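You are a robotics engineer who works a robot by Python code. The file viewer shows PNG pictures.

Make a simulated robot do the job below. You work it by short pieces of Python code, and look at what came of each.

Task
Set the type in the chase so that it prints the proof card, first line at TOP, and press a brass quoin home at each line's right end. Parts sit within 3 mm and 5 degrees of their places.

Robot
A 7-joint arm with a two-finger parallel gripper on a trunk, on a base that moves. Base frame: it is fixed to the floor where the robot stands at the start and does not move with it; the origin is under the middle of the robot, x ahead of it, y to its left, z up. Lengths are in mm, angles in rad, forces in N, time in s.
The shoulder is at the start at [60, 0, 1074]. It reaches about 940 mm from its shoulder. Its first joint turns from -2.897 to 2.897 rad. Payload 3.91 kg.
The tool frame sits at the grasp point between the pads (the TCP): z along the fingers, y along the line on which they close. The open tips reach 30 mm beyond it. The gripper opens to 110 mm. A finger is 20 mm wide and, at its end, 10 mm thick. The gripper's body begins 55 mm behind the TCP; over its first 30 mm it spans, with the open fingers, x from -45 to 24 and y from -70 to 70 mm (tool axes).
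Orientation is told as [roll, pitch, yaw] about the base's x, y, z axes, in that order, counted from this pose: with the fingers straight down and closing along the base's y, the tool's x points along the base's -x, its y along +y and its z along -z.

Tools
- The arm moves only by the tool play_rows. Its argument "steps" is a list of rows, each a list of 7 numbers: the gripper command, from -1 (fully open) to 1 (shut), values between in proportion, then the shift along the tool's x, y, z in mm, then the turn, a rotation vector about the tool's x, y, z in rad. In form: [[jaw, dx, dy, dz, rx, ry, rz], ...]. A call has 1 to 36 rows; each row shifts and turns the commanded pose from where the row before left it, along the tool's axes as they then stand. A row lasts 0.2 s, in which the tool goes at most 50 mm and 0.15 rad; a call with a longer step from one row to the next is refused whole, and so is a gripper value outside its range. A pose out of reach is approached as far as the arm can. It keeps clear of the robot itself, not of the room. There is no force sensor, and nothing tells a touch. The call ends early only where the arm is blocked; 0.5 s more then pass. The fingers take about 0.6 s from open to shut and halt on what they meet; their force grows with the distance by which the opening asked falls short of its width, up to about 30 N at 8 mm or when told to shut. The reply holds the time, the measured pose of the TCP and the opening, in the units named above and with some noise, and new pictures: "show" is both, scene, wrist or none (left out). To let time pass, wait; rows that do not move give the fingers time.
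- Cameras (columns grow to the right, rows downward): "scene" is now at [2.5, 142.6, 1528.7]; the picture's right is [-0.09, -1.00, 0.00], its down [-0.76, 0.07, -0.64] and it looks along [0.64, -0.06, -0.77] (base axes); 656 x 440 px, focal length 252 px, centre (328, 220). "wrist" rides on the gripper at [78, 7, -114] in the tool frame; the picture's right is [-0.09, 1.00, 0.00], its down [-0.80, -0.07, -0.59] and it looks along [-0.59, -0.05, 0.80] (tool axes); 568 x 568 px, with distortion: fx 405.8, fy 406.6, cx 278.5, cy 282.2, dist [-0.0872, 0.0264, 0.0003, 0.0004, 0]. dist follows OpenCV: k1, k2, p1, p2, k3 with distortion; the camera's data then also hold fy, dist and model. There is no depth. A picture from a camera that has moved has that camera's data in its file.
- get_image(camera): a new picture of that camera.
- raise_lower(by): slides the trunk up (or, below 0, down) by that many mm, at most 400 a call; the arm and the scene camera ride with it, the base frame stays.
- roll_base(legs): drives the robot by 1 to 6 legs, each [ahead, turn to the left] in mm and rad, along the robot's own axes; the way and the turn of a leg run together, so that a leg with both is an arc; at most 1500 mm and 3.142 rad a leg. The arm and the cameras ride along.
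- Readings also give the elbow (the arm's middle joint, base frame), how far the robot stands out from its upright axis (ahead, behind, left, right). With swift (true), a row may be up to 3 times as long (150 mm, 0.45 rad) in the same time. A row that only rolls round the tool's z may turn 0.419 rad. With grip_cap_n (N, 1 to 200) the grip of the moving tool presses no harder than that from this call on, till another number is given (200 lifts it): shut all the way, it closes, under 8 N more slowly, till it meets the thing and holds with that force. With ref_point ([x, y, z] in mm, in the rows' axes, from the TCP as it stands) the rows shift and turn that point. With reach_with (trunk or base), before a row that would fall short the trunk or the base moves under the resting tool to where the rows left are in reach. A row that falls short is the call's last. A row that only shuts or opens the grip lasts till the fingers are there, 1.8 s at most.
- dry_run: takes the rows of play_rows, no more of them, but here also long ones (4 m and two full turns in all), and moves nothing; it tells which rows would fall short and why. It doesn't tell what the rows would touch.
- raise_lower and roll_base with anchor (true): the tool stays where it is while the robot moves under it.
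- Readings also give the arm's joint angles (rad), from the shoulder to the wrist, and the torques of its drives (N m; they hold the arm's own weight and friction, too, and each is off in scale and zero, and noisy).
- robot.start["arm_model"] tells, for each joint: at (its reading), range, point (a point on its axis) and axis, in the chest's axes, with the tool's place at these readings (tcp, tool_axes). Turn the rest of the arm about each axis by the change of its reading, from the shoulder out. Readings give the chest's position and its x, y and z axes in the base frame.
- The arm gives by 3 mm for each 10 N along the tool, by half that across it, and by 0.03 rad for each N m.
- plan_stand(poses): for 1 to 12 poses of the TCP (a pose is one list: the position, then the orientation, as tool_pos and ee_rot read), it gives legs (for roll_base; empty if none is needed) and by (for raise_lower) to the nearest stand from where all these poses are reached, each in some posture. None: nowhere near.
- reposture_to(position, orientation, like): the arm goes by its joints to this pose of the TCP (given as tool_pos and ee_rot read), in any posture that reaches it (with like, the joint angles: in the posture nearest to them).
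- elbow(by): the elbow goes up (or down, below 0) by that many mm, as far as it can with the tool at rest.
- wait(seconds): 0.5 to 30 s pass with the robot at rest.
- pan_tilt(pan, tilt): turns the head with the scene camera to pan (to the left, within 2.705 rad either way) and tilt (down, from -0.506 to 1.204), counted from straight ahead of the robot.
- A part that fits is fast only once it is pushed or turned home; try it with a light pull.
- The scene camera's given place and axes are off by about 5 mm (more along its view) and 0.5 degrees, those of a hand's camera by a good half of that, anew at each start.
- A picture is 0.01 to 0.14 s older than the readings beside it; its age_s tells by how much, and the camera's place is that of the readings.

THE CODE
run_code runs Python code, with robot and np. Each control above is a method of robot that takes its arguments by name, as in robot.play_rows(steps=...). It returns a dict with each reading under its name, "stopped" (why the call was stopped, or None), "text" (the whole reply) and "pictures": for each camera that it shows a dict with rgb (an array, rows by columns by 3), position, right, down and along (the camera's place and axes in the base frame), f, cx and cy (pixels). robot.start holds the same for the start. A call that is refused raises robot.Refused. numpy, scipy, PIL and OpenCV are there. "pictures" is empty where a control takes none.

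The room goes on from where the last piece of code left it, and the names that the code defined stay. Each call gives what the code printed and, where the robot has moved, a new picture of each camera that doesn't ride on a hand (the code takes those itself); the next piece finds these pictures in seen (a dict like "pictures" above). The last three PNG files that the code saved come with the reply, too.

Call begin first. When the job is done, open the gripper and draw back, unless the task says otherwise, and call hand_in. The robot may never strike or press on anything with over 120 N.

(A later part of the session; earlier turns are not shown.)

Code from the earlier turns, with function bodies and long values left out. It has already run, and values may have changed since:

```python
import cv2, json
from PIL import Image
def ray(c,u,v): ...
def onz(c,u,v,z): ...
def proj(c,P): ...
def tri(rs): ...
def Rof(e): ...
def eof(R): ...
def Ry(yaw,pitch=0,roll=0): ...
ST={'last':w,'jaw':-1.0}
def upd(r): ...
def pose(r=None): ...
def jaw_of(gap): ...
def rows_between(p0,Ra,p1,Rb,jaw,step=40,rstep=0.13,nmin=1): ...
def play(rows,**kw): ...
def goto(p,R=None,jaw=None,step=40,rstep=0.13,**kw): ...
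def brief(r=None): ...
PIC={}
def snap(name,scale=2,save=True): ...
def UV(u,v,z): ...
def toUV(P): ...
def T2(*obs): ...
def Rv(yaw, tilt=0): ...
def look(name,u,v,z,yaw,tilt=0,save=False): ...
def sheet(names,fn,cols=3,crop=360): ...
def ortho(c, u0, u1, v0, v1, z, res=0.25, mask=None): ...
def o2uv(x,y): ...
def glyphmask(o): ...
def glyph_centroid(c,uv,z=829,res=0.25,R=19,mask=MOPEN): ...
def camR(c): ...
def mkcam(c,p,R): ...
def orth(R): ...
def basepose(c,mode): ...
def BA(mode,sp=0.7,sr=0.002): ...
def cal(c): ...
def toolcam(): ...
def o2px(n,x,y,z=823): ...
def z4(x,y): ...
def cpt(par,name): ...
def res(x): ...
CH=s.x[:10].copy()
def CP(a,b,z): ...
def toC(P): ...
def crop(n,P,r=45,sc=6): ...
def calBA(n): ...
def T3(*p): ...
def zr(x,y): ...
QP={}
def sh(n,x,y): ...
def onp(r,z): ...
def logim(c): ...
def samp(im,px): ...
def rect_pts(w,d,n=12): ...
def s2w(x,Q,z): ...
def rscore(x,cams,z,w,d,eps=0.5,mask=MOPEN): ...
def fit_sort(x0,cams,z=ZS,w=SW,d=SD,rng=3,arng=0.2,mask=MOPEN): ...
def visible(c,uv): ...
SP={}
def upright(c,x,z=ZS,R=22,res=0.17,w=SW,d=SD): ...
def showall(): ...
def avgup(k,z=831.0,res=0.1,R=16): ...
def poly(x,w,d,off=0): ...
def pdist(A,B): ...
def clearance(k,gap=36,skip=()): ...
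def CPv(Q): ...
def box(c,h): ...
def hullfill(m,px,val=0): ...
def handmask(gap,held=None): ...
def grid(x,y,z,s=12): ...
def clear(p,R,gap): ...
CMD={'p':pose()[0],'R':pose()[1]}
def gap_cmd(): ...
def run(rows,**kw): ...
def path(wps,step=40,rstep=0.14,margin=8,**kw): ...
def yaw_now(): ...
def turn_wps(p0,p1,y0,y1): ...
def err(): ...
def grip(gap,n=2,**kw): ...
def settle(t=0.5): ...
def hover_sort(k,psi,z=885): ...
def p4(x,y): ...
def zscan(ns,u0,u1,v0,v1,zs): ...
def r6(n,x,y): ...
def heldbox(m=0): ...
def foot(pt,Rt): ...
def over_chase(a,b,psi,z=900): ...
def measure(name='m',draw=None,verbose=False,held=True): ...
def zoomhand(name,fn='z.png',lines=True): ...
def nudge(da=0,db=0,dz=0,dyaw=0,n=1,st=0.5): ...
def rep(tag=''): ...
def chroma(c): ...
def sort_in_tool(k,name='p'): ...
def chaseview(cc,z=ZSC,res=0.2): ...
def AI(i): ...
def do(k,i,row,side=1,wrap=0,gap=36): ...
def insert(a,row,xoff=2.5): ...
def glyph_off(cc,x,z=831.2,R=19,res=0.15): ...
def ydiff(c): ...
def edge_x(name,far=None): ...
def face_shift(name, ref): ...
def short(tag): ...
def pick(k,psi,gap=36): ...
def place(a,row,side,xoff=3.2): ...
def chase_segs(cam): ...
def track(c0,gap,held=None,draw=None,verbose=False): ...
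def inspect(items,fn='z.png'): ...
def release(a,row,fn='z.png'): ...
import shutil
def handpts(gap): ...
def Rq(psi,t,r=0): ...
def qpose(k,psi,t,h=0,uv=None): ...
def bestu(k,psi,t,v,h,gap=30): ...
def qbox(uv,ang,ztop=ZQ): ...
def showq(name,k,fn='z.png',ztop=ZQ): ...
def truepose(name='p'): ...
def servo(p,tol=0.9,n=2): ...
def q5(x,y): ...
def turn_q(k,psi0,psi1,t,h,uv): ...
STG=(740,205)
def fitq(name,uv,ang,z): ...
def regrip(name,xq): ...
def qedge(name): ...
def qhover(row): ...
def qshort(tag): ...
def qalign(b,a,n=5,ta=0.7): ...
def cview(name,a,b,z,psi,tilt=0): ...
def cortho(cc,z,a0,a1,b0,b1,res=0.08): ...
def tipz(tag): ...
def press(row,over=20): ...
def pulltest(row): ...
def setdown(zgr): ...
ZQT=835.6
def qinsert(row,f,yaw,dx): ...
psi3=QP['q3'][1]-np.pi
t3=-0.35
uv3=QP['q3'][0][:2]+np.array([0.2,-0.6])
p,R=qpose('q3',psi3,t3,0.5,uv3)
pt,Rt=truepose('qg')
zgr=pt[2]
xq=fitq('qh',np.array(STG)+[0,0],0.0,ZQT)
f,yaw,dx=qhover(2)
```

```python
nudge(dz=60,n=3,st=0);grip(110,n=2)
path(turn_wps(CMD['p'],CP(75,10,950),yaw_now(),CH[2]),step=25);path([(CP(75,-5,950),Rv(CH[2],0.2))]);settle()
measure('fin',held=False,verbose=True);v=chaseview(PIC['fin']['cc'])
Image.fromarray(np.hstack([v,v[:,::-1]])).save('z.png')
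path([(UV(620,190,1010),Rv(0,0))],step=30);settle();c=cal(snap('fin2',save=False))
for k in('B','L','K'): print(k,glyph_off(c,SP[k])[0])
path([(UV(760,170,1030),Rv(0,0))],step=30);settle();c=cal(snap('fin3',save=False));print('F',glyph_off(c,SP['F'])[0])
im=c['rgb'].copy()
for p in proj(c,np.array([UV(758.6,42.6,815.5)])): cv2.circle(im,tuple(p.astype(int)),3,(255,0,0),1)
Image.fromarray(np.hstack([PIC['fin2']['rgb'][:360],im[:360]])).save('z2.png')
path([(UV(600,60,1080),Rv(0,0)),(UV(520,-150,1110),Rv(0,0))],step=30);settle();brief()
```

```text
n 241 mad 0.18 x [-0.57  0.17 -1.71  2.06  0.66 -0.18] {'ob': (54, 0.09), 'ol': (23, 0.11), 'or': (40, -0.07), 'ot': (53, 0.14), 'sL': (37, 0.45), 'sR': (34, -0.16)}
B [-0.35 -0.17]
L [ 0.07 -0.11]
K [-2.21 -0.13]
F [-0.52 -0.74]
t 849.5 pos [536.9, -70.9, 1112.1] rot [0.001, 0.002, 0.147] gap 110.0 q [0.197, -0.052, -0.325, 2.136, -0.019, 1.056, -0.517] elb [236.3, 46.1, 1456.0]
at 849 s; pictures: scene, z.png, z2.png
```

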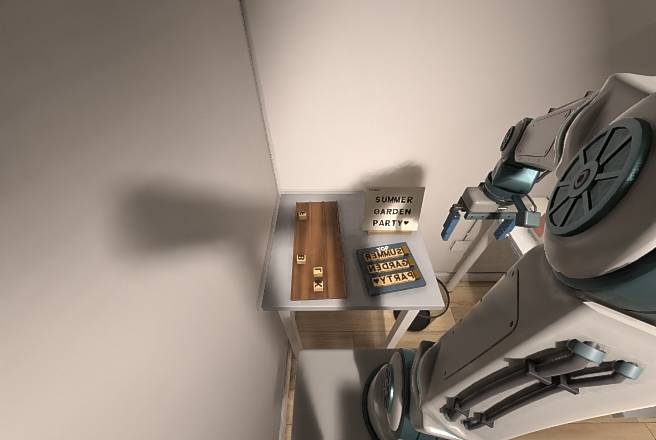

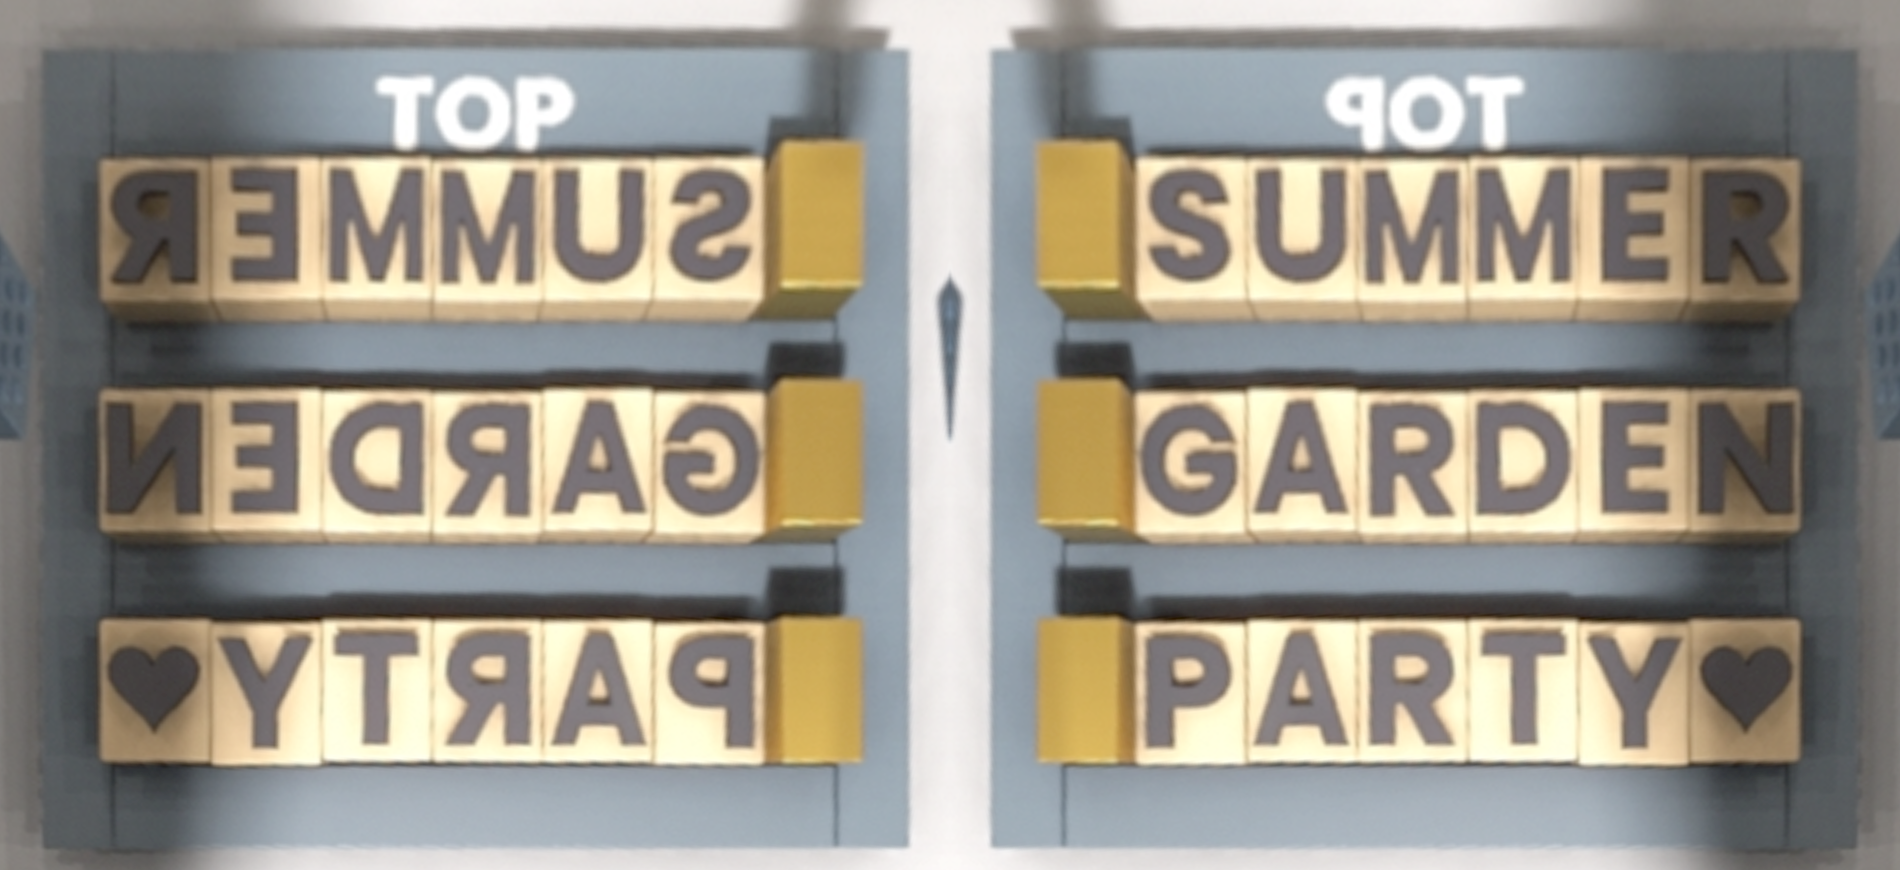

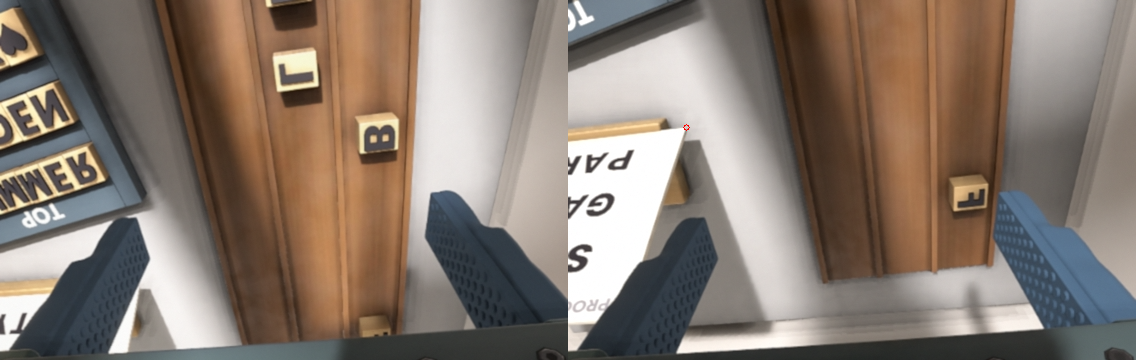

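Request:
hand_in()

```text
Handed in.
```

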